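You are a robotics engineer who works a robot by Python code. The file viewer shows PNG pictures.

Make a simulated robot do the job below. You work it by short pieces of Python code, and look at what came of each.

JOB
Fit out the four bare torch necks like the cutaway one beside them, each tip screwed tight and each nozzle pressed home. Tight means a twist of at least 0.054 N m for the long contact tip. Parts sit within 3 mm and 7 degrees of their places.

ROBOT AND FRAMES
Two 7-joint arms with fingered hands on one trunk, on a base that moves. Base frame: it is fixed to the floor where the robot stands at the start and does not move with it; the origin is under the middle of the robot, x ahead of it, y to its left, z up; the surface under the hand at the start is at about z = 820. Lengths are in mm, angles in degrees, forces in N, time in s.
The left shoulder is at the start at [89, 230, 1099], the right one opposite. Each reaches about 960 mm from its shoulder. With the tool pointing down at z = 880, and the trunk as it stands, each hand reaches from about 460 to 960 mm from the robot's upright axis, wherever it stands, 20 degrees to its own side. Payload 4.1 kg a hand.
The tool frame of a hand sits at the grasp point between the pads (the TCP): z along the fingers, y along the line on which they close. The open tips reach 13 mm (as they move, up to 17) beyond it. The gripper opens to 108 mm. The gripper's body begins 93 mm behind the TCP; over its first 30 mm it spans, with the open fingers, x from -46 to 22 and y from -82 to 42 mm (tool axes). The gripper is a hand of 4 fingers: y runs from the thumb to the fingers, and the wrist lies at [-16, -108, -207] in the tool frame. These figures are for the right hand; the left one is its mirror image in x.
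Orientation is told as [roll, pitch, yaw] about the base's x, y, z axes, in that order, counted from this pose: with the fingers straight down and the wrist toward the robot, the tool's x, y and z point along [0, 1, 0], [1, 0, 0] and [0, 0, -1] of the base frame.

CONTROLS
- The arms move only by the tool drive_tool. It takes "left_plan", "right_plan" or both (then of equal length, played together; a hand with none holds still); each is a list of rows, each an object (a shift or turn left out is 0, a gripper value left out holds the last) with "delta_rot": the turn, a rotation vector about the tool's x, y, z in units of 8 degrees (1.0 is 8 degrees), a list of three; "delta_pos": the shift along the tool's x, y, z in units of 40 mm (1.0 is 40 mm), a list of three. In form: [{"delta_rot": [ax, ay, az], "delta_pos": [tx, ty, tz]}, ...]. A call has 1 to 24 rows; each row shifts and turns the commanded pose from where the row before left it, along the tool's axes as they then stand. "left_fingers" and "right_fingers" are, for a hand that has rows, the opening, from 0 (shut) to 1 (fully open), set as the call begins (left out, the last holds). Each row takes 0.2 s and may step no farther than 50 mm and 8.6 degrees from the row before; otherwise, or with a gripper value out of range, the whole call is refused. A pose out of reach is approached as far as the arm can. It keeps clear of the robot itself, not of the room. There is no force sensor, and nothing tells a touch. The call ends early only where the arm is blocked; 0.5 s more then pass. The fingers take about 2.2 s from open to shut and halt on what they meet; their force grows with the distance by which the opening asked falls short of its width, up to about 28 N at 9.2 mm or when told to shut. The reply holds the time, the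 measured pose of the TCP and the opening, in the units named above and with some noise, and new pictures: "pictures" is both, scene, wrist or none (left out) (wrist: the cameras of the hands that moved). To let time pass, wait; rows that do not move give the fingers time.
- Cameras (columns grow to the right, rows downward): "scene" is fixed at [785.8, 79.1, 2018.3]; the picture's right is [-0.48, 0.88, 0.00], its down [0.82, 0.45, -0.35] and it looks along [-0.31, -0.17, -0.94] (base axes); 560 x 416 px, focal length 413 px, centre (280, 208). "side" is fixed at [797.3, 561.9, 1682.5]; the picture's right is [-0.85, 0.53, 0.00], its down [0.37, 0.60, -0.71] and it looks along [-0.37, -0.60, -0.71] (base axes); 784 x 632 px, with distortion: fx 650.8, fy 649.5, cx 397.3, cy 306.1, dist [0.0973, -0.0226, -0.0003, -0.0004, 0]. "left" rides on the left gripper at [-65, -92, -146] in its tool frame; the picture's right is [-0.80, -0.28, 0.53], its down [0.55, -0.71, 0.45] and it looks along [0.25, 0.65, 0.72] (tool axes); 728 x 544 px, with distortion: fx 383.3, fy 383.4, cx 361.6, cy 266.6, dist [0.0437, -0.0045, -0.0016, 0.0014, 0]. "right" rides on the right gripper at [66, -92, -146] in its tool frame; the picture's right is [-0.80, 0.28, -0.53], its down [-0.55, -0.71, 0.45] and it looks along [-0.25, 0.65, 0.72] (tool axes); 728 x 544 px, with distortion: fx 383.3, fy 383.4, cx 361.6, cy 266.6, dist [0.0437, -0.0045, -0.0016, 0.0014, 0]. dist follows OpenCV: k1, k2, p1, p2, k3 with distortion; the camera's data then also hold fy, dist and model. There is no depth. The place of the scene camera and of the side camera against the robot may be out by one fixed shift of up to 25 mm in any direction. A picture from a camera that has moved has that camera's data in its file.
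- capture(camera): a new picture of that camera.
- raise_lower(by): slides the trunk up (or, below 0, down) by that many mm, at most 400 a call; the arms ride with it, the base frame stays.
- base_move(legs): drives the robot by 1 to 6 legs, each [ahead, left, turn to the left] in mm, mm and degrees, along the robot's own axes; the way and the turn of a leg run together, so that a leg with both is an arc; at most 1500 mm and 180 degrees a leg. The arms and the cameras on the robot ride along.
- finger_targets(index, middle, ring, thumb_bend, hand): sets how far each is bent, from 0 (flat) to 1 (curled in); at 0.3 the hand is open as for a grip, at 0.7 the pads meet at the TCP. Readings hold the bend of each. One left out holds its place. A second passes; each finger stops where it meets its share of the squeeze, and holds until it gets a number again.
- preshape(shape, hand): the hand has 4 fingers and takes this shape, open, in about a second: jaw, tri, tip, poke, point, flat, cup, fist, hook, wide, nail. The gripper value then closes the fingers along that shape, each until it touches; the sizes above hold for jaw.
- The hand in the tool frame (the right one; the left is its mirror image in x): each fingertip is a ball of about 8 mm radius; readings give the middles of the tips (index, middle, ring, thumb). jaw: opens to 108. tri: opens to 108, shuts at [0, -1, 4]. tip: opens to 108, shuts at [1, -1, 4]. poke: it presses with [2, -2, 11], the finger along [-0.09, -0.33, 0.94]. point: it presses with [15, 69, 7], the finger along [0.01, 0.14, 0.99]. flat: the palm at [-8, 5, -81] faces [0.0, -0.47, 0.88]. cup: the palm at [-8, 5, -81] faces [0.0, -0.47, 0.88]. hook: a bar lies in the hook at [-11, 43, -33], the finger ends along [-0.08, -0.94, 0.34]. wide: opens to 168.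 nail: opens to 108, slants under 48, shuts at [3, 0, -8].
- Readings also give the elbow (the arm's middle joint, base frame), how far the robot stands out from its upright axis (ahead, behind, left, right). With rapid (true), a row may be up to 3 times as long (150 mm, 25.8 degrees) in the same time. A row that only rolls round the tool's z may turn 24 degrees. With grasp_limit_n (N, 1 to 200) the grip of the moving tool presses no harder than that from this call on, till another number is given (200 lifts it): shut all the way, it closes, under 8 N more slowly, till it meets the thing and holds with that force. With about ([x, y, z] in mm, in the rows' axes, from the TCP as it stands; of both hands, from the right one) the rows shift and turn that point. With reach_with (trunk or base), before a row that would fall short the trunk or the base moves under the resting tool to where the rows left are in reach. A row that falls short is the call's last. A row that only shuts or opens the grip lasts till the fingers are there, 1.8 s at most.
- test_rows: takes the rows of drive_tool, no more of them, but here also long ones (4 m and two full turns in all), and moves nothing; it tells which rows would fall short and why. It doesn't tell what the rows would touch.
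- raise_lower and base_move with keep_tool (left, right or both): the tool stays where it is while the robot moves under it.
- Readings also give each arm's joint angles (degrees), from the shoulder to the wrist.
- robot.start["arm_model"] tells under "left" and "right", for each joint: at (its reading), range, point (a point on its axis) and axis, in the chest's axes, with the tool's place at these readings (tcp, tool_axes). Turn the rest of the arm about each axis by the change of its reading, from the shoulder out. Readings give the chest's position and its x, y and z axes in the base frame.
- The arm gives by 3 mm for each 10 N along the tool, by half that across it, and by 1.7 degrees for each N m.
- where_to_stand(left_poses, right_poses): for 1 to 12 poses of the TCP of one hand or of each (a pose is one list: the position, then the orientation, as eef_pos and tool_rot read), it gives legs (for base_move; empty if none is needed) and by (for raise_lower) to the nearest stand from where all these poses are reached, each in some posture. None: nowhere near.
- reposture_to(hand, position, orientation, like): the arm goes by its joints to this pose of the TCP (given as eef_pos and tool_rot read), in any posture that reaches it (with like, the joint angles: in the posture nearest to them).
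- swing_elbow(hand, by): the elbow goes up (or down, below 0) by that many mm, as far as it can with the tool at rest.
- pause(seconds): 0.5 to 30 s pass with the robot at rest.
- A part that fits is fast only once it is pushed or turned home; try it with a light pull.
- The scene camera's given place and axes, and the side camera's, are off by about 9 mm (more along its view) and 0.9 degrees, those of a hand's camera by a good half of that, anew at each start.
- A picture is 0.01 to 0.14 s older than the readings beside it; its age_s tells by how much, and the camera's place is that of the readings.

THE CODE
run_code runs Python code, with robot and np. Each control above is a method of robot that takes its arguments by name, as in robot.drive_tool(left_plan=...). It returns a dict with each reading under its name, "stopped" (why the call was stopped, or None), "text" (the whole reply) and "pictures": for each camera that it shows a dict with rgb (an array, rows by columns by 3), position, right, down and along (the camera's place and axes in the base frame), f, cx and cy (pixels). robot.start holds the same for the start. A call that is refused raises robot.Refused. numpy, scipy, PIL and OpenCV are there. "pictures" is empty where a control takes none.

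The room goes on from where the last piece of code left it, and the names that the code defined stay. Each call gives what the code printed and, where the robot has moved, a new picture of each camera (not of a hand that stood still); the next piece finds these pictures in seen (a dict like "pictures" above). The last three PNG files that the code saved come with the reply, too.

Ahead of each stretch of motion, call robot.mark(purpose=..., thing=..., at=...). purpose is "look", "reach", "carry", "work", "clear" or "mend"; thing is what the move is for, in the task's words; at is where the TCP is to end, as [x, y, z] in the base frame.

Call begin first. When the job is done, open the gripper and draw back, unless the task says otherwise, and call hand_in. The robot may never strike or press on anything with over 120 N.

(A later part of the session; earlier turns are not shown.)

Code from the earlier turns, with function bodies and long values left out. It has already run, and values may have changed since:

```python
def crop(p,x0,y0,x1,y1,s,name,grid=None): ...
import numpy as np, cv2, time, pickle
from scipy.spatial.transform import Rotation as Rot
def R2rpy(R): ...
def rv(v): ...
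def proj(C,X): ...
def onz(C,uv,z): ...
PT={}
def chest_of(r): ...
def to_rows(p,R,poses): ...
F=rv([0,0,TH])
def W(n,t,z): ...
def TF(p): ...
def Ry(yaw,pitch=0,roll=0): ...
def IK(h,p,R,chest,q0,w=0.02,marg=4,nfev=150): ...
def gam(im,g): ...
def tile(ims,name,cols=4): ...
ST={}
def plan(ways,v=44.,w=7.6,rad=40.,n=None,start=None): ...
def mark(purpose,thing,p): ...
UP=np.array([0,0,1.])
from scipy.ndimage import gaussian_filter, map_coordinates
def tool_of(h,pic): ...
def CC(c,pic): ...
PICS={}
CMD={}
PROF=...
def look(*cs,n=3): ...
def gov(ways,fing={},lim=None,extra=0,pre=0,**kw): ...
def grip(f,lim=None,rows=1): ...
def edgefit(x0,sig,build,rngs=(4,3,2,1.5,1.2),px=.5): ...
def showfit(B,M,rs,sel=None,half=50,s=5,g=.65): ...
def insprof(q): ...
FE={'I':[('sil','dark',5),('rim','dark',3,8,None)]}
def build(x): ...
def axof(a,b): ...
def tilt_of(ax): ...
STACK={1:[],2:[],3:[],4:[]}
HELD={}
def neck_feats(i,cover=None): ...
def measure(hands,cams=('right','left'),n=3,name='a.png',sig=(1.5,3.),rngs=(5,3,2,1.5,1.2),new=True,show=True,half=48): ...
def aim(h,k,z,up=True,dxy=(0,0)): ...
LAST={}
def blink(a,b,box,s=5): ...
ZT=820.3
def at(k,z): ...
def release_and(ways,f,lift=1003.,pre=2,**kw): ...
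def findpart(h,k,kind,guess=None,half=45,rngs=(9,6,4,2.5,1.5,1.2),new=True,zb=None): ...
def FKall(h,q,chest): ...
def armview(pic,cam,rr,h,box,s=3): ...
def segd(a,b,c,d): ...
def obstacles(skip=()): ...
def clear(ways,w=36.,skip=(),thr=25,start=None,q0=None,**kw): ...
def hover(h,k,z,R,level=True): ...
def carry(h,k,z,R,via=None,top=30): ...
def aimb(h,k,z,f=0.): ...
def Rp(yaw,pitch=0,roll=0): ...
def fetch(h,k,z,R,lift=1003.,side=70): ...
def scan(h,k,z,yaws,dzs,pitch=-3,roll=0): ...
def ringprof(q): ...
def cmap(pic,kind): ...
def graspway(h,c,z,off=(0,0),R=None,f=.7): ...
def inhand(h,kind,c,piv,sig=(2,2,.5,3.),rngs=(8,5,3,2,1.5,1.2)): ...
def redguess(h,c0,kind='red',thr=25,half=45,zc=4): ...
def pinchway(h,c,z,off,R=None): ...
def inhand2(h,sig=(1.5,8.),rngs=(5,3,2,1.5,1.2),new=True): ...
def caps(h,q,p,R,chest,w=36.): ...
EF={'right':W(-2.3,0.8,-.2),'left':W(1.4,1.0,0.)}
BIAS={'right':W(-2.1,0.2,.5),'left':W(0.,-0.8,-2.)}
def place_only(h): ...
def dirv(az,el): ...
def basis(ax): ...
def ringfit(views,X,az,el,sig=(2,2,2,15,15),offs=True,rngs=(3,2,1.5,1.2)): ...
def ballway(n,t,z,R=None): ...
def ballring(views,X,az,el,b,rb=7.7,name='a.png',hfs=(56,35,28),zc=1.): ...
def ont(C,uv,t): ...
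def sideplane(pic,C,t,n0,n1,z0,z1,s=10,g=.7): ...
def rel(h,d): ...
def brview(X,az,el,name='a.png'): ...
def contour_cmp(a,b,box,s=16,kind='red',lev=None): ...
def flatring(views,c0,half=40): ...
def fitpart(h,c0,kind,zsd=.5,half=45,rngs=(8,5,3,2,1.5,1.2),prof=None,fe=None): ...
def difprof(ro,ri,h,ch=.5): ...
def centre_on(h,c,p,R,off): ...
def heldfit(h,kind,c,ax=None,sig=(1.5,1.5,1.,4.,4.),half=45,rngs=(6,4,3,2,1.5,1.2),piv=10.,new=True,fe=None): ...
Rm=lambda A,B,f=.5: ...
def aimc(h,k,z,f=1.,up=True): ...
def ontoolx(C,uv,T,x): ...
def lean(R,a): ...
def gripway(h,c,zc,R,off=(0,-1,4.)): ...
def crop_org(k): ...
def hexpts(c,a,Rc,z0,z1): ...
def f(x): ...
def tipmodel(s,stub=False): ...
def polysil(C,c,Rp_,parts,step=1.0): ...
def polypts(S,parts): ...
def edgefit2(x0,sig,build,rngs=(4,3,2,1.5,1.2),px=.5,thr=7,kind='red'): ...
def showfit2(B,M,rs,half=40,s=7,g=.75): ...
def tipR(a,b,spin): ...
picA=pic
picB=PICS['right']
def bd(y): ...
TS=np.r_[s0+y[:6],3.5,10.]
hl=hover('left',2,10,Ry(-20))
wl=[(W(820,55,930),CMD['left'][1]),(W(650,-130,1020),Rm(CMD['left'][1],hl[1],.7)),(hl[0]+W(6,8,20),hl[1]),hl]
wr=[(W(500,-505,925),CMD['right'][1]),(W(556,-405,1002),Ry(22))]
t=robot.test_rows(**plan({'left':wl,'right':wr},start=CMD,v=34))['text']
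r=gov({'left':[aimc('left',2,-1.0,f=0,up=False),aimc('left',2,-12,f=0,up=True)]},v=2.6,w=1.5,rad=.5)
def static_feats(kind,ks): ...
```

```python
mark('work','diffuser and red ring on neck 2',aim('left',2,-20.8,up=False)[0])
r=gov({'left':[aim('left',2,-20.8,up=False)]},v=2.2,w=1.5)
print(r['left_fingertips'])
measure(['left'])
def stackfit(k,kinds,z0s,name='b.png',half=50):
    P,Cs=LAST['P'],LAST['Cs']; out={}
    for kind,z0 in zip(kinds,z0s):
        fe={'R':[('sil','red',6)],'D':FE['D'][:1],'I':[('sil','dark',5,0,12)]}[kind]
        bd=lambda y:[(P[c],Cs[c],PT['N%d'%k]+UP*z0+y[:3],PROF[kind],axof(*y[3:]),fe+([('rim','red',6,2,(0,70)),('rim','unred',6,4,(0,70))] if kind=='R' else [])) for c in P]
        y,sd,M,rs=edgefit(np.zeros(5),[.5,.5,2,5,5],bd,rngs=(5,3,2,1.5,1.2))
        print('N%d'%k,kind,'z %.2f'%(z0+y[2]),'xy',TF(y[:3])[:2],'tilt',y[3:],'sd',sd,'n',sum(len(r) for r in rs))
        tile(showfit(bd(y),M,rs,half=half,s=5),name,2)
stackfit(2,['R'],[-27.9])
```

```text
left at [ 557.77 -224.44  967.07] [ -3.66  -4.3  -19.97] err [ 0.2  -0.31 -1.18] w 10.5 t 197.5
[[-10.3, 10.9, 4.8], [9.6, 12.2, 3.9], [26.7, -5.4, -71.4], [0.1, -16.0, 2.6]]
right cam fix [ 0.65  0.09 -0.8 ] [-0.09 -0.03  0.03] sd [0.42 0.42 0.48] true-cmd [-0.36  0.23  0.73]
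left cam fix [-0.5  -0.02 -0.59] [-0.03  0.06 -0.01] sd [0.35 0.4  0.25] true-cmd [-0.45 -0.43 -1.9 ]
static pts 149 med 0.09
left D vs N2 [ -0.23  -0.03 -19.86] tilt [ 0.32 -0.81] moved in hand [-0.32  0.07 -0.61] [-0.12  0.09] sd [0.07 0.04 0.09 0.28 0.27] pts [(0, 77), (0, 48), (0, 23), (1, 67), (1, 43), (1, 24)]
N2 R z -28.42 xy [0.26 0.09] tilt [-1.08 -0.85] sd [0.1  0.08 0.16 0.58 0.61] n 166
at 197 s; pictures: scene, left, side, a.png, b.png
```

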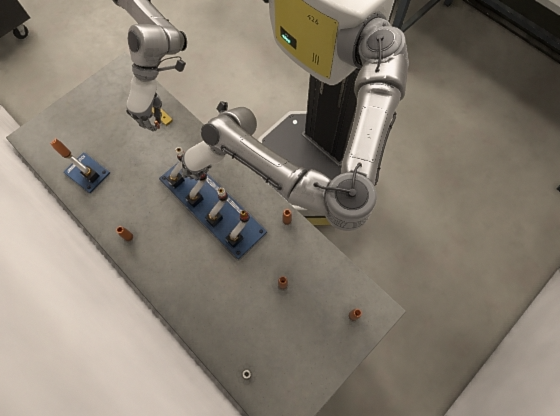

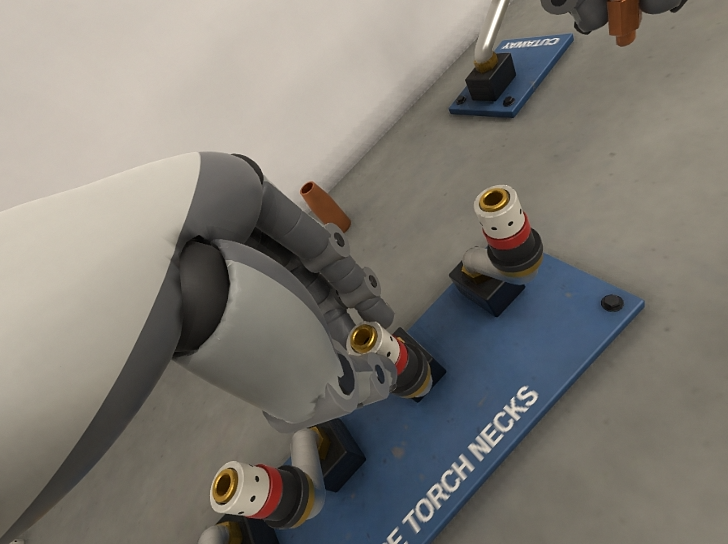

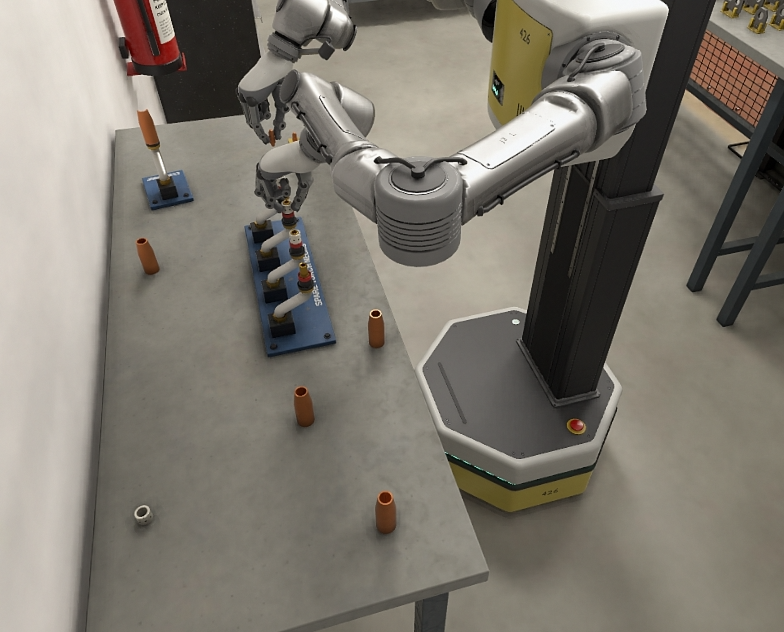

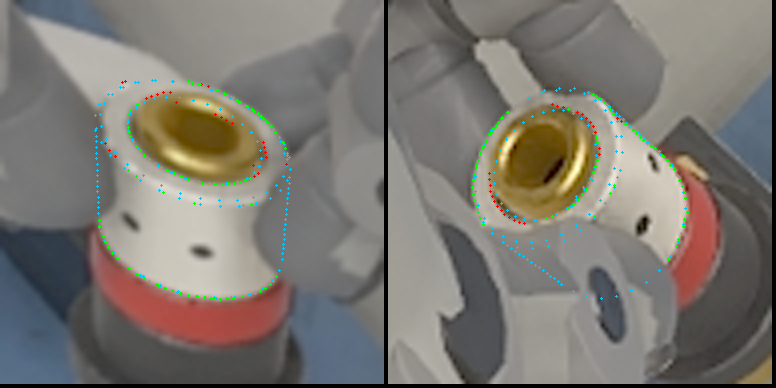

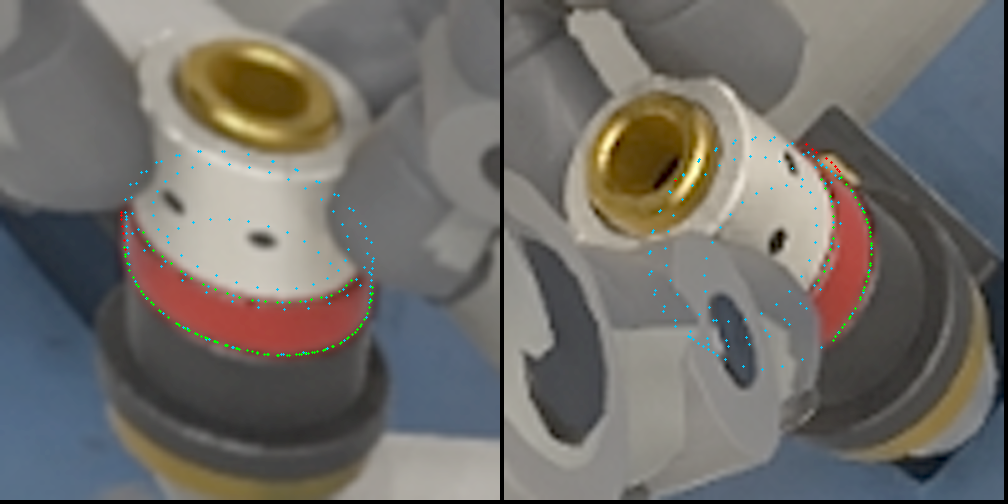

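```python
STACK[2]=[('I',-45.5*UP,UP),('R',-28.2*UP,UP),('D',-20*UP,UP)]
ch=chest_of(ST['r'])
for k in(1,2,3,4):
    p=PT['N%d'%k]+UP*14
    for sg in(1,-1):
        q=np.array([66,50,-66,134,46,-87,74.]); out=[]
        for yaw in range(20,20+sg*221,sg*20):
            q,e=IK('right',p,Ry(yaw),ch,q,w=.03,marg=3)
            if e>1.5: break
            out.append((yaw,q.round().astype(int).tolist()))
        print('N%d'%k,out[1::2][-5:],'last',out[-1][0])
p=PT['N2']+UP*14
for yaws in([20,60,100,140,170],[20,-20,-60,-100,-140,-170]):
    ps=[(p+UP*30,Ry(20))]+[(p,Ry(y)) for y in yaws]
    print(robot.test_rows(right_plan=to_rows(*CMD['right'],ps))['text'][:500])
```

```text
N1 [(80, [65, 57, -59, 122, 86, -58, -3]), (120, [67, 47, -53, 106, 112, -79, -52]), (160, [72, 37, -54, 92, 118, -103, -85]), (200, [84, 33, -71, 89, 121, -112, -120]), (240, [94, 31, -85, 98, 112, -112, -153])] last 240
N1 [(0, [64, 45, -67, 134, 40, -100, 94]), (-40, [83, 40, -82, 128, 62, -112, 142]), (-80, [129, 20, -127, 112, 114, -68, 169]), (-120, [133, 6, -142, 91, 157, -71, 169])] last -120
N2 [(80, [70, 45, -63, 118, 79, -59, 6]), (120, [71, 37, -56, 101, 107, -77, -45]), (160, [76, 26, -56, 85, 116, -101, -82]), (200, [88, 21, -70, 78, 120, -112, -119]), (240, [97, 18, -85, 85, 115, -112, -153])] last 240
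N2 [(0, [69, 31, -69, 126, 40, -105, 98]), (-40, [88, 27, -83, 118, 66, -112, 146]), (-80, [126, 12, -119, 100, 119, -77, 169])] last -100
N3 [(80, [74, 33, -66, 111, 74, -60, 12]), (120, [75, 25, -57, 93, 103, -75, -42]), (160, [80, 14, -56, 73, 112, -100, -82]), (200, [93, 6, -72, 60, 120, -112, -122]), (240, [103, 4, -88, 66, 118, -112, -158])] last 240
N3 [(0, [74, 19, -71, 114, 40, -106, 100]), (-40, [92, 14, -82, 104, 68, -112, 146]), (-80, [120, 4, -109, 84, 117, -90, 169])] last -100
N4 [(40, [78, 17, -72, 106, 46, -76, 66]), (80, [78, 20, -68, 100, 72, -59, 15]), (120, [79, 12, -58, 80, 100, -75, -42]), (160, [87, -1, -54, 52, 108, -101, -87])] last 180
N4 [(0, [79, 7, -72, 100, 41, -104, 100]), (-40, [94, 0, -80, 86, 66, -112, 141]), (-80, [105, -8, -87, 61, 97, -112, 167])] last -100
right hand would fall short: row 1, 2 (row 1: the arm would meet the other arm; short by 7.0 mm and 0.0 degrees; another posture of the arm reaches the last pose; with reach_with the robot looks for a place from which the rows are in reach)
right fingertips at the last pose, as now bent (base frame): [[458.0, -369.0, 982.0], [475.0, -366.0, 1046.0], [486.0, -352.0, 1055.0], [480.0, -379.0, 983.0]]
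right hand would fall short: row 1, 2, 3, 4, 5, 6, 7 (row 1: the arm would meet the other arm; short by 7.0 mm and 0.0 degrees; another posture of the arm reaches the last pose; with reach_with the robot looks for a place from which the rows are in reach)
right fingertips at the last pose, as now bent (base frame): [[457.0, -373.0, 982.0], [472.0, -365.0, 1046.0], [478.0, -347.0, 1055.0], [481.0, -374.0, 983.0]]
at 197 s; pictures: scene, side
```

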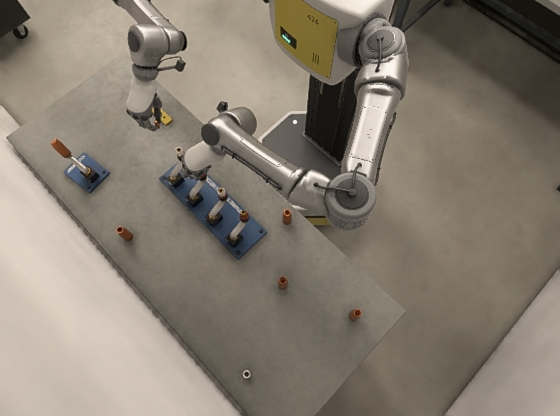

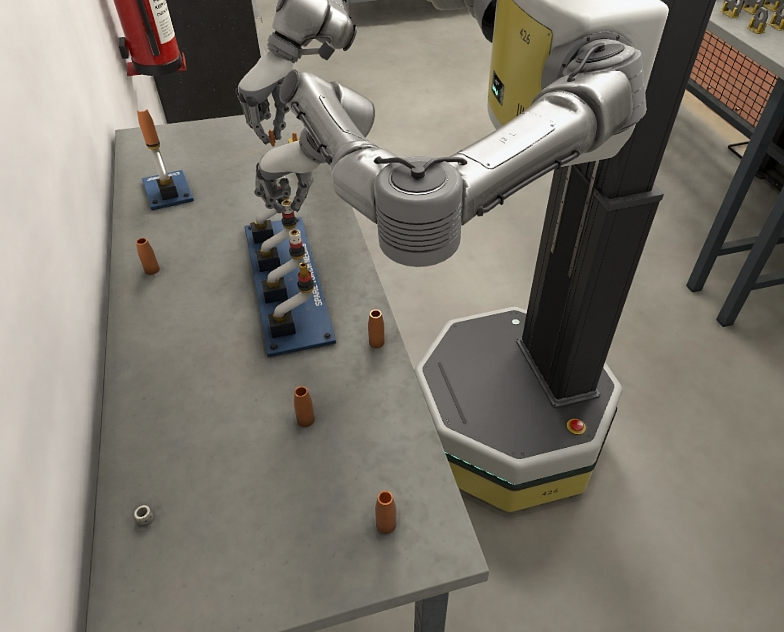

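```python
def mtip(h='right',cams=None,shape=False,sig=(1.5,4.,8.),rngs=(5,3,2,1.5,1.2),name='b.png',k=None,guess=None,half=40,quiet=False,zmin=None):
    P,Cs,TT=LAST['P'],LAST['Cs'],LAST['TT']; cams=cams or list(P); p,R=TT[h]; H=HELD[h]
    c0,Q0=guess if guess is not None else (p+R@H['c'],R@H['Q'])
    def pose_(y):
        Q=rv(F@np.array([y[3],y[4],0.]))@Q0@rv([0,0,y[5]]); return c0+y[:3]+10*(Q0[:,2]-Q[:,2]),Q
    def bd(y):
        s=TS+np.r_[np.zeros(6),y[6:8]] if shape else TS; c,Q=pose_(y)
        return [(P[c_],Cs[c_],c,Q,tipmodel(s,True),{} if zmin is None else {'zmin':zmin}) for c_ in cams]
    n=8 if shape else 6
    y,sd,M,rs=edgefit2(np.zeros(n),([sig[0]]*3+[sig[1]]*2+[sig[2],.5,2.])[:n],bd,rngs=rngs); c,Q=pose_(y)
    k=k or min(range(1,5),key=lambda i:np.linalg.norm((PT['N%d'%i]-c)[:2])); b=c-Q[:,2]*TS[7]
    spin=np.degrees(np.arctan2(*TF(Q[:,0])[1::-1]))
    H.update(c=R.T@(c-p),Q=R.T@Q,ax=R.T@Q[:,2],now=(c,Q[:,2]),spin=spin,Qw=Q)
    yaw=R2rpy(F.T@R)[2]
    print('tip: hex foot vs N%d'%k,TF(c-PT['N%d'%k]),'stub end',TF(b-PT['N%d'%k]),'tilt',tilt_of(Q[:,2]),'spin %.1f'%spin,'spin-yaw %.1f'%((spin-yaw+30+30)%60-30),'| in hand',H['c'],np.degrees(H['ax'][:2]),'sd',sd,'pts',[(m[0],len(r),int((np.abs(r)<.5).sum())) for m,r in zip(M,rs)])
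    if shape: print('stub',TS[6:]+y[6:])
    if name: tile(showfit2(bd(y),M,rs,half=half,s=int(280/half)),name,3)
    return y
TS[6:]=3.5,5.5
Rg=Ry(30.3); HELD['right']=dict(kind='T',c=np.array([0.5,-0.7,13.9]),Q=Rg.T@tipR(0,0,0.),ax=np.array([0,0,-1.]))
y=mtip(shape=True,half=44)
```

```text
tip: hex foot vs N1 [ -2.55 -87.4   18.02] stub end [ -2.65 -87.55  12.52] tilt [-1.58  1.09] spin -5.1 spin-yaw 2.8 | in hand [ 2.64 -1.21 13.87] [1.3  1.43] sd [0.08 0.1  0.13 0.3  0.26 1.45 0.05 0.14] pts [(0, 61, 59), (1, 78, 76)]
stub [3.35 7.13]
at 197 s; pictures: b.png
```

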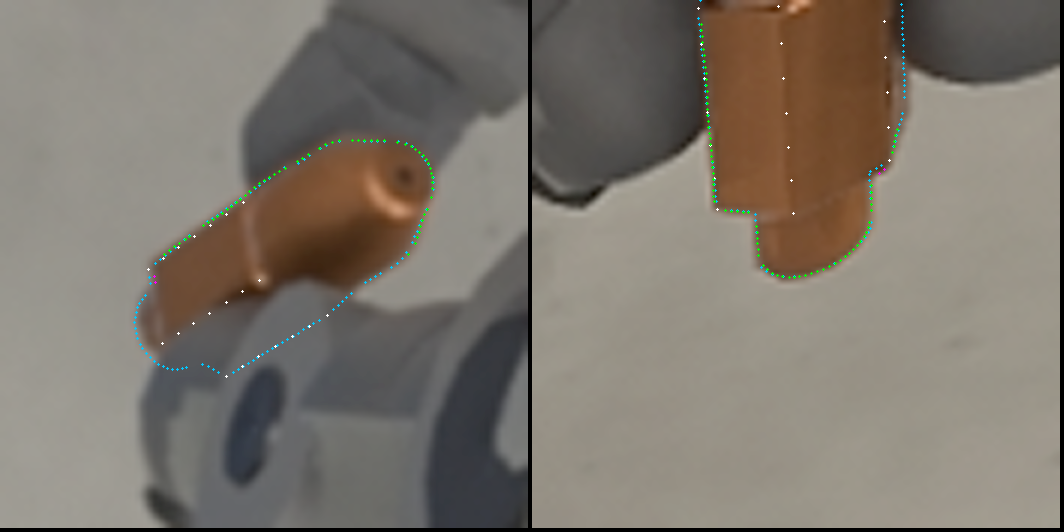

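```python
TS[6:]=3.35,7.0
def tiphover(k,zstub,yaw,h='right',level=True,bias=None):
    H=HELD[h]; R=Ry(yaw)
    if level: R=Rot.align_vectors([UP],[R@H['ax']])[0].as_matrix()@R
    b=H['c']-H['ax']*TS[7]
    return (PT['N%d'%k]+UP*zstub-R@b-(BIAS[h] if bias is None else bias),R)
RD4=Ry(15); EF['left']=W(2.4,-0.3,0)
ul=(CMD['left'][0]+UP*42,Ry(-18))
hl=gripway('left',at('D4',ZT),858.,RD4)
wl=[ul,(W(650,-60,1015),Ry(-5)),(W(815,225,935),RD4),hl]
hr=tiphover(2,10,170)
wr=[(W(556,-395,1006),Ry(45)),(W(556,-300,1010),Ry(110)),(hr[0]+UP*7,Ry(160)),hr]
print(TF(hr[0]))
clear({'left':wl,'right':wr},w=30,v=40)
print(robot.test_rows(**plan({'left':wl,'right':wr},start=CMD,v=40))['text'])
```

```text
[ 557.89 -222.35 1000.89]
21 rows; end q {'left': [67.0, 51.0, -75.0, 30.0, -90.0, 39.0, -171.0], 'right': [80.0, 23.0, -57.0, 79.0, 119.0, -108.0, -89.0]} near: {('left', 'thumb2', 'N2'): (14, 0), ('left', 'idx2', 'N2'): (15, 0), ('left', 'mid2', 'N2'): (15, 0), ('left', 'idx1', 'wall'): (15, 20), ('left', 'idx2', 'wall'): (17, 20), ('left', 'mid1', 'wall'): (18, 20), ('left', 'mid2', 'wall'): (20, 20), ('left', 'IK', ''): (np.float64(-4.770019406688532), 20), ('right', 'idx2', 'N1'): (25, 7), ('right', 'idx2', 'N2'): (24, 20)}
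left hand would fall short: row 20, 21 (row 20: joint 7 at its end (1 is at the shoulder); short by 5.0 mm and 0.0 degrees; another posture of the arm reaches the last pose; with reach_with the robot looks for a place from which the rows are in reach)
left fingertips at the last pose, as now bent (base frame): [[887.0, -9.0, 858.0], [888.0, 11.0, 859.0], [871.0, 29.0, 934.0], [860.0, 2.0, 860.0]]
right fingertips at the last pose, as now bent (base frame): [[460.0, -367.0, 998.0], [480.0, -364.0, 1062.0], [491.0, -349.0, 1070.0], [482.0, -377.0, 999.0]]
at 197 s; pictures: scene, side
```

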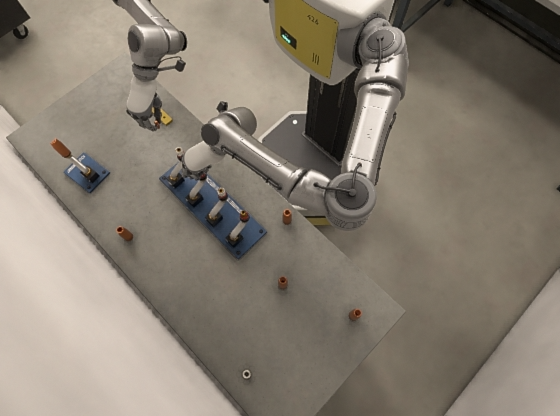

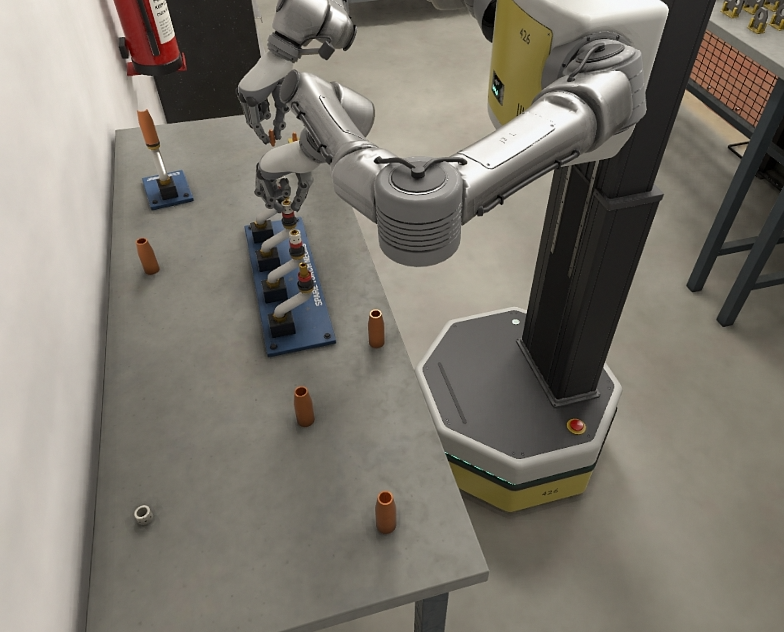

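```python
RD4=lean(Ry(42),2)
hl=gripway('left',at('D4',ZT),858.,RD4)
wl=[ul,(W(650,-60,1015),Ry(0)),(W(815,225,935),RD4),hl]
hr=tiphover(2,10,165)
wr=[(W(556,-395,1006),Ry(45)),(W(556,-300,1010),Ry(110)),(hr[0]+UP*7,Ry(157)),hr]
clear({'left':wl,'right':wr},w=30,v=40)
print(robot.test_rows(**plan({'left':wl+[gripway('left',at('D4',ZT),832.,RD4)],'right':wr},start=CMD,v=40))['text'][:300])
```

```text
21 rows; end q {'left': [68.0, 48.0, -67.0, 31.0, -119.0, 51.0, -131.0], 'right': [80.0, 24.0, -56.0, 81.0, 119.0, -105.0, -86.0]} near: {('left', 'thumb2', 'N2'): (14, 0), ('left', 'idx2', 'N2'): (15, 0), ('left', 'mid2', 'N2'): (16, 0), ('left', 'idx1', 'wall'): (23, 20), ('left', 'idx2', 'wall'): (25, 20), ('right', 'idx2', 'N2'): (24, 20)}
every row is in reach
left fingertips at the last pose, as now bent (base frame): [[891.0, -2.0, 833.0], [883.0, 16.0, 834.0], [857.0, 25.0, 908.0], [862.0, -5.0, 834.0]]
right fingertips at the last pose, as now bent (base frame): [[461.0, -366.0, 998.0], [481.0, -364.0, 1061.0], [493.0, -351.0, 10
at 197 s; pictures: scene, side
```

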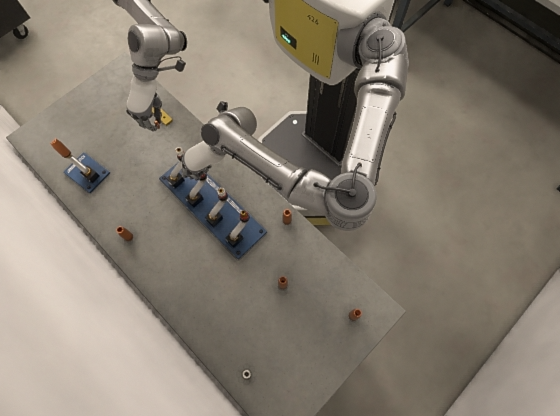

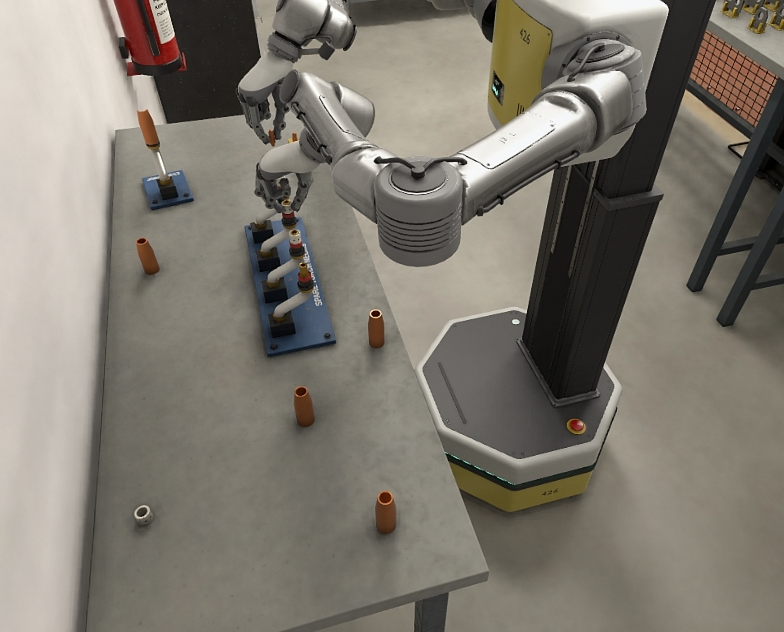

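```python
mark('clear','diffuser on neck 2',ul[0])
r=grip({'left':.33}); HELD.pop('left')
mark('reach','last diffuser',at('D4',836))
r=gov({'left':wl,'right':wr},v=40)
print(r['left_fingertips'],r['right_fingertips'],r['right_joint angles'])
look('left','right',n=3)
FP={'left':fitpart('left',at('D4',ZT),'D',zsd=.8)}
tile(FP['left'][3],'a.png',1)
```

```text
left w 35.3 tips [[-8.1, 25.5, 4.0], [8.8, 25.5, 4.3], [27.1, -7.1, -61.3], [2.4, -25.2, 3.4]] circum (array([0.35, 0.81]), np.float64(26.093374643922782)) err [-0.96  0.48 -2.04] t 199.0 None
left at [839.08 250.65 863.69] [-1.35 -1.73 41.81] err [2.03 0.36 1.67] w 35.3 t 204.5
right at [ 557.15 -222.91 1001.23] [  1.13  -1.42 164.91] err [-1.01 -0.58  0.34] w 0.3 t 204.5
[[-8.1, 25.5, 4.0], [10.4, 26.3, 4.1], [27.1, -8.6, -59.4], [2.4, -25.2, 3.4]] [[2.1, 4.3, 4.1], [-8.6, -3.3, -63.5], [-26.8, -4.9, -70.9], [0.7, -6.3, 3.0]] [80.3, 25.3, -58.1, 81.9, 120.5, -103.4, -85.7]
left D at [839.75 250.64 820.2 ] moved [ 0.89  1.32 -0.1 ] sd [0.13 0.19 0.35] inl 217 of 233 in tool [ 0.57 -0.82 43.48] tool-cmd [2.03 0.36 1.67]
at 205 s; pictures: scene, right, left, side, a.png
```

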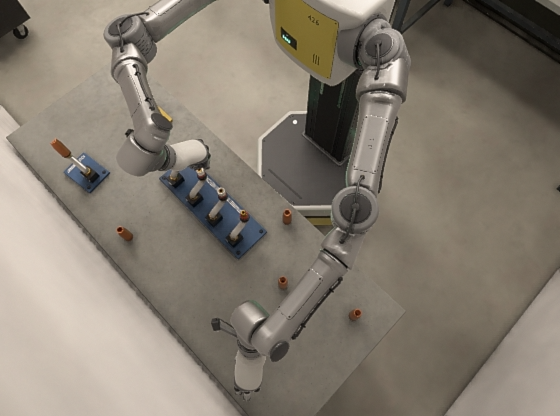

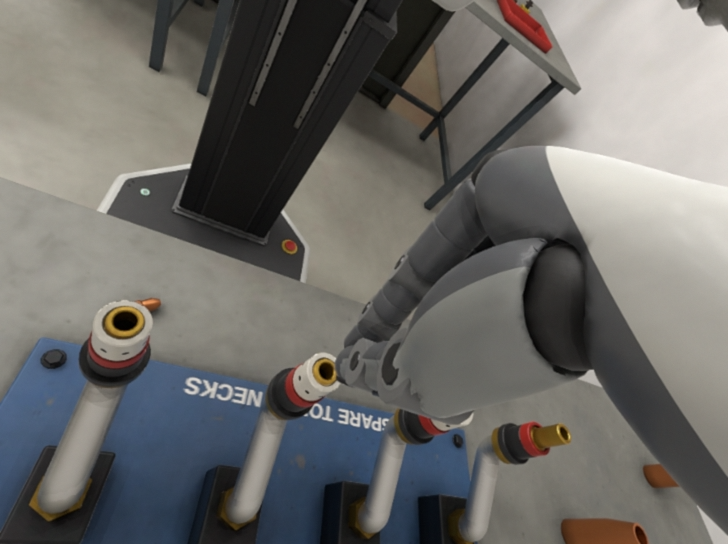

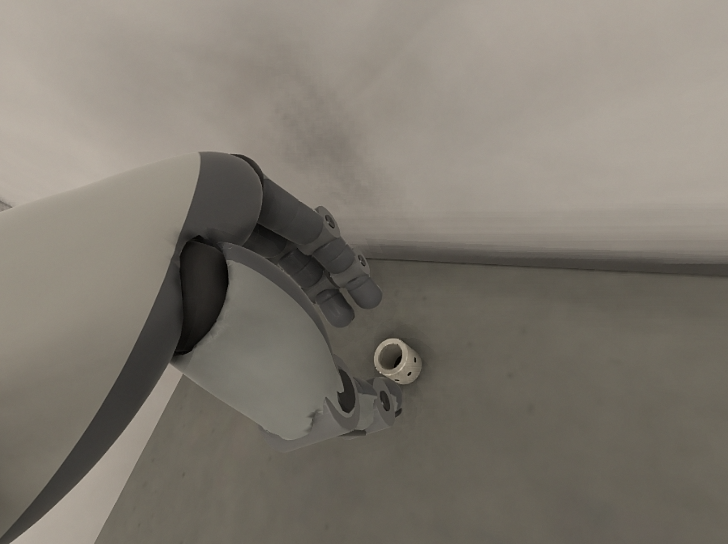

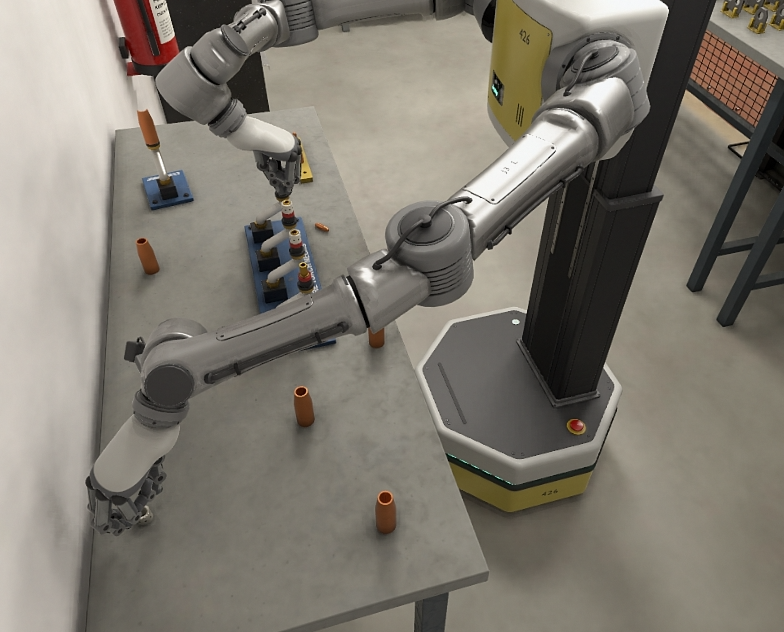

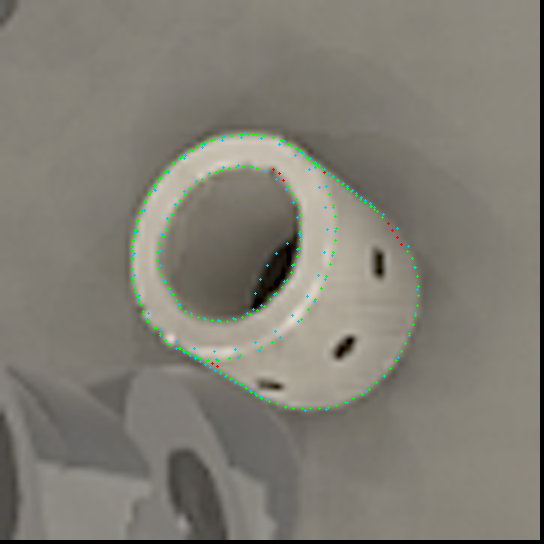

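```python
HELD.pop('right')
look('side','scene',n=6)
sph=lambda r:[(r*np.sin(a),-r*np.cos(a)) for a in np.radians(np.arange(0,181,7.5))]
def padfit(pic,h,tip,r=7.4):
    C=CC(h,pic); p,R=tool_of(h,pic); tip=np.array(tip,float)
    ax=R@np.array([0,.45,-.9])
    bd=lambda y:[(pic,C,p+R@(tip+y[:3]),sph(r+y[3]),ax,[('sil','dark',3,-9,1.)])]
    y,sd,M,rs=edgefit(np.zeros(4),[1.5,1.5,.3,.4],bd,rngs=(4,3,2,1.5)); print('pad',tip,'->',tip+y[:3],'r',r+y[3],sd)
    return showfit(bd(y),M,rs,half=30,s=8)
ims=padfit(picA,'right',[0.2,19.2,3.9])+padfit(picB,'right',[0.2,19.2,3.9])+padfit(LAST['P']['right'],'right',[1.0,11.3,3.8])
ims+=[gam(crop(PICS['right'],120,275,180,335,8,None),.8),gam(crop(PICS['side'],302,208,342,248,12,None),.8)]
tile(ims,'a.png',3)
g=onz(CC('side',PICS['side']),(322,228),ZT+5); print(TF(g),proj(CC('scene',PICS['scene']),g),proj(CC('right',PICS['right']),g))
```

```text
pad [ 0.2 19.2  3.9] -> [-0.01 18.    3.93] r 7.297805309769646 [0.14 0.23 0.3  0.06]
pad [ 0.2 19.2  3.9] -> [ 0.1  17.92  3.94] r 7.2511634851687035 [0.14 0.23 0.3  0.05]
pad [ 1.  11.3  3.8] -> [ 0.31 10.06  3.8 ] r 7.964944599027575 [0.19 0.27 0.3  0.13]
[ 485.42 -319.36  825.3 ] [205.18 156.35] [142.22 308.34]
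at 205 s; pictures: a.png
```

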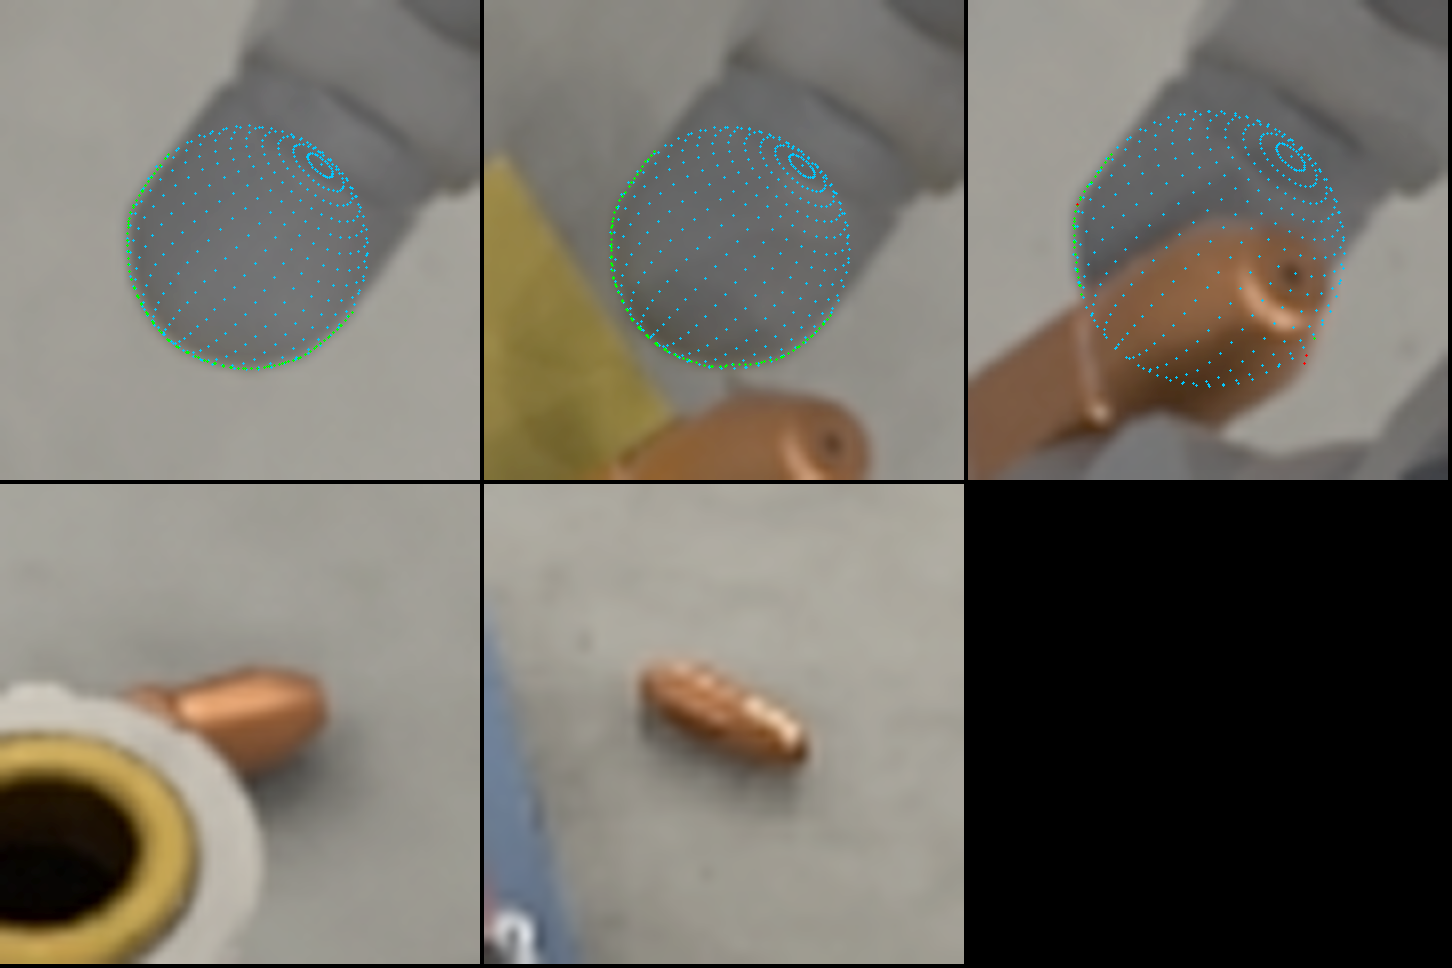

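```python
PT['TF']=g
RT=Ry(150.3); qn=np.array(ST['r']['right_joint angles']); ch=chest_of(ST['r'])
for k in('T2','T3','T4'):
    for z in(846,1000):
        q,e=IK('right',at(k,z),RT,ch,qn,w=.02,marg=2); print(k,z,e.round(1),q.round())
EF['right']=W(-1.0,-0.5,0)
hr=gripway('right',at('T2',ZT),868.,RT,(0.1,-.7,3.7))
wr=[(W(556,-330,1008),Ry(160)),(W(505,-530,950),RT),hr]
wl=[gripway('left',FP['left'][0],832.3,RD4)]
clear({'right':wr},w=24,v=40)
print(robot.test_rows(**plan({'right':wr+[gripway('right',at('T2',ZT),842.,RT)]},start=CMD,v=40))['text'][:300])
```

```text
T2 846 0.0 [  51.   67.  -60.  105.  114.  -91. -105.]
T2 1000 0.0 [  61.   75.  -52.  110.  129. -101.  -97.]
T3 846 0.0 [  50.   71.  -60.  102.  115.  -92. -111.]
T3 1000 0.0 [  60.   78.  -53.  107.  129. -103. -103.]
T4 846 0.0 [  49.   73.  -60.   98.  115.  -94. -117.]
T4 1000 0.0 [  60.   81.  -54.  103.  128. -105. -110.]
12 rows; end q {'right': [50.0, 68.0, -55.0, 108.0, 115.0, -94.0, -102.0]} near: {}
every row is in reach
right fingertips at the last pose, as now bent (base frame): [[299.0, -677.0, 842.0], [312.0, -675.0, 909.0], [327.0, -664.0, 917.0], [307.0, -684.0, 843.0]]
at 205 s; pictures: scene, side
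```

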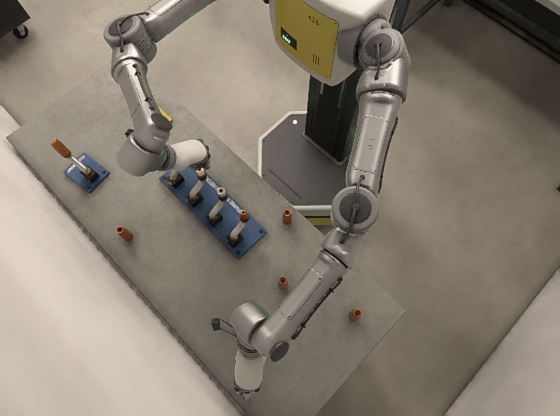

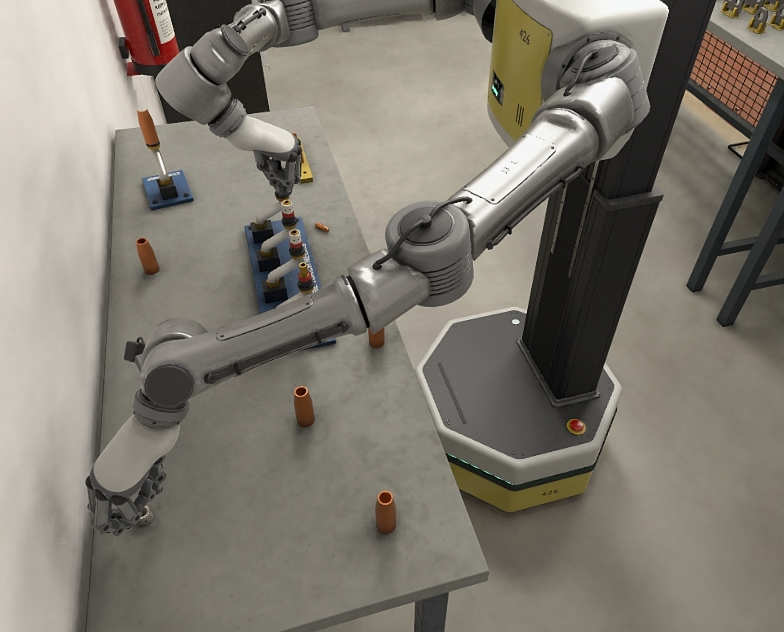

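```python
hr=gripway('right',at('T2',ZT)+W(0.3,0.3,0),864.,RT,(0.1,-.7,3.7))
wr=[(W(556,-330,1008),Ry(160)),(W(497,-548,945),RT),(hr[0]+UP*22,RT),hr]
mark('reach','second contact tip and last diffuser',at('T2',846))
r=gov({'left':wl,'right':wr},fing={'right':.22},v=38)
print(r['left_fingertips'],r['right_fingertips'])
look('left','right',n=4)
FP={'left':fitpart('left',FP['left'][0],'D',zsd=.8)}
ZH=832.0
def fittip(k,c0=None,zsd=.4,others=(),name=None,rngs=(7,5,3,2,1.5,1.2)):
    pic=PICS['right']; C=CC('right',pic); c0=at(k,ZH) if c0 is None else c0
    bd=lambda y:[(pic,C,c0+y[:3],tipR(0,0,y[3]),tipmodel(TS),{})]
    y,sd,M,rs=edgefit2(np.zeros(4),[3,3,zsd,5],bd,rngs=rngs); p,R=tool_of('right',pic); c=c0+y[:3]
    print(k,'at',TF(c),'spin %.1f'%y[3],'sd',sd,'inl',sum((np.abs(r)<.5).sum() for r in rs),'of',sum(len(r) for r in rs),'in tool',R.T@(c-p),'tool-cmd',TF(p-CMD['right'][0]))
    return c,p,R,showfit2(bd(y),M,rs,half=38,s=7)
FT=fittip('T2'); F3=fittip('T3')
tile(FP['left'][3]+FT[3]+F3[3],'a.png',3)
```

```text
left at [840.4  251.69 837.91] [-1.35 -1.72 41.82] err [2.45 0.09 1.59] w 35.3 t 208.4
right at [ 486.04 -567.11  866.97] [ -0.14  -0.04 149.96] err [-0.27 -1.03 -0.73] w 24.6 t 208.4
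[[-8.1, 25.5, 4.0], [10.4, 26.3, 4.1], [27.1, -8.6, -59.4], [2.4, -25.2, 3.4]] [[0.7, 19.5, 3.8], [-9.1, -4.1, -51.2], [-26.8, -7.3, -60.5], [-1.1, -19.4, 2.8]]
left D at [838.3  250.89 820.54] moved [-1.45  0.25  0.34] sd [0.12 0.19 0.29] inl 190 of 234 in tool [ 1.21 -2.62 17.27] tool-cmd [2.45 0.09 1.59]
T2 at [ 486.39 -567.02  832.  ] spin 0.1 sd [0.27 2.99 0.4  4.99] inl 9 of 11 in tool [-0.17 -0.28 34.97] tool-cmd [-0.27 -1.03 -0.73]
T3 at [ 488.83 -613.37  831.86] spin -0.6 sd [0.08 0.15 0.36 1.78] inl 49 of 51 in tool [ 38.74 -25.6   35.  ] tool-cmd [-0.27 -1.03 -0.73]
at 208 s; pictures: scene, right, left, side, a.png
```

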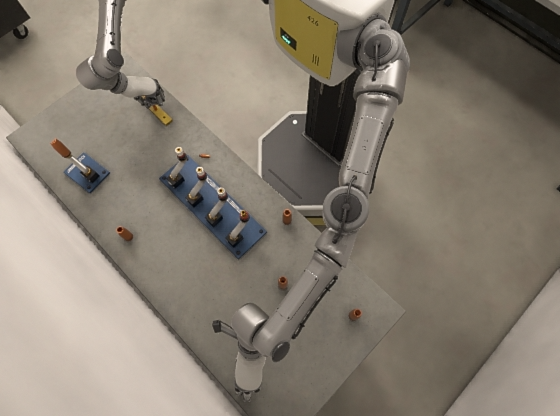

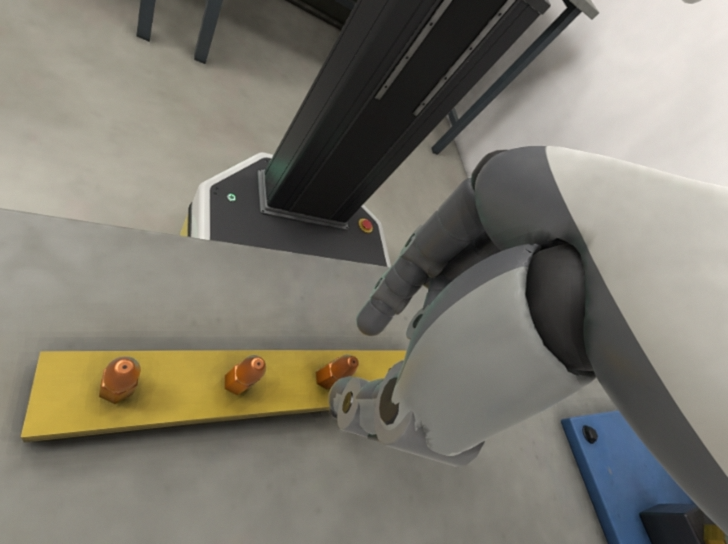

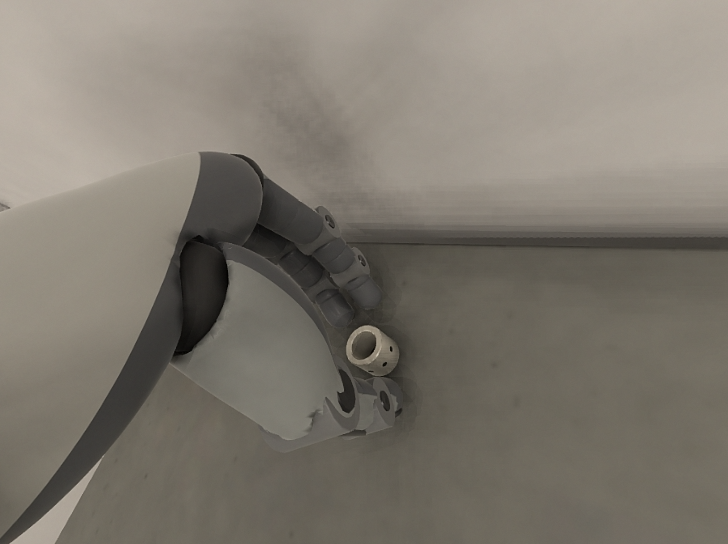

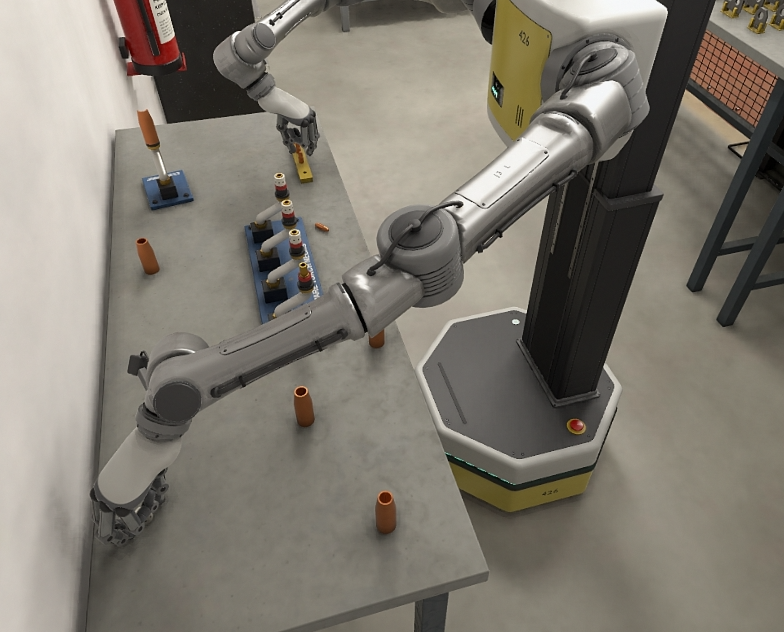

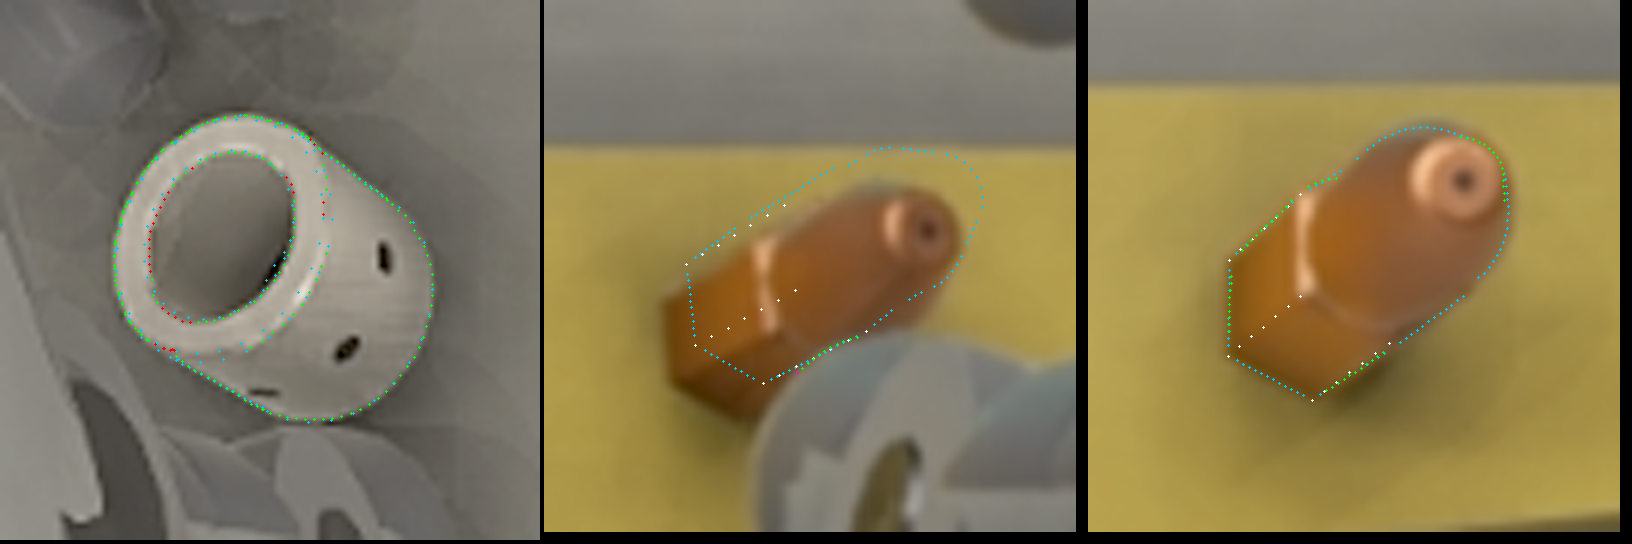

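```python
_cmap0=cmap
def cmap(pic,kind):
    if kind=='cur':
        if '_mcur' not in pic:
            I=gaussian_filter(pic['rgb'].astype(np.float32),(.6,.6,0)); pic['_mcur']=200*(I[...,0]-I[...,1])/(I[...,0]+I[...,1]+40)
        return pic['_mcur']
    return _cmap0(pic,kind)
TH_OPEN=np.array([(325,420),(327,390),(335,378),(350,373),(368,377),(384,374),(398,352),(480,340),(480,480),(330,480)],np.float32)
TH_SHUT=np.array([(327,400),(330,372),(340,361),(354,353),(372,357),(384,355),(400,340),(480,330),(480,480),(330,480)],np.float32)
def hider(poly): return lambda C,X: np.array([cv2.pointPolygonTest(poly,(float(u),float(v)),False)>=0 for u,v in proj(C,X)])
def fittip(k,c0=None,zsd=.6,rngs=(8,5,3,2,1.5,1.2),poly=TH_OPEN,spin=0.):
    pic=PICS['right']; C=CC('right',pic); c0=at(k,ZH) if c0 is None else c0
    bd=lambda y:[(pic,C,c0+y[:3],tipR(0,0,spin+y[3]),tipmodel(TS),{'kind':'cur','thr':4,'hide':hider(poly)})]
    y,sd,M,rs=edgefit2(np.zeros(4),[3,3,zsd,5],bd,rngs=rngs); p,R=tool_of('right',pic); c=c0+y[:3]
    print(k,'at',TF(c),'spin %.1f'%(spin+y[3]),'sd',sd,'inl',sum((np.abs(r)<.5).sum() for r in rs),'of',sum(len(r) for r in rs),'in tool',R.T@(c-p),'tool-cmd',TF(p-CMD['right'][0]))
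    return c,p,R,showfit2(bd(y),M,rs,half=38,s=7)
ZH=831.
FT=fittip('T2',at('T2',ZH)+W(2.5,-1.5,0),zsd=2); F3=fittip('T3',at('T3',ZH)+W(2.5,-1.5,0),zsd=2); F4=fittip('T4',at('T4',ZH)+W(2.5,-1.5,0),zsd=2)
tile(FT[3]+F3[3]+F4[3],'a.png',3)
```

```text
T2 at [ 488.52 -568.12  830.02] spin -0.5 sd [0.08 0.48 0.78 2.04] inl 39 of 56 in tool [-0.27 -2.68 36.95] tool-cmd [-0.27 -1.03 -0.73]
T3 at [ 488.93 -613.56  832.65] spin 1.1 sd [0.09 0.23 0.63 1.  ] inl 72 of 97 in tool [ 38.85 -25.78  34.21] tool-cmd [-0.27 -1.03 -0.73]
T4 at [ 488.78 -657.47  831.82] spin 0.8 sd [0.13 0.07 0.59 0.92] inl 83 of 109 in tool [ 76.94 -47.64  34.93] tool-cmd [-0.27 -1.03 -0.73]
at 208 s; pictures: a.png
```

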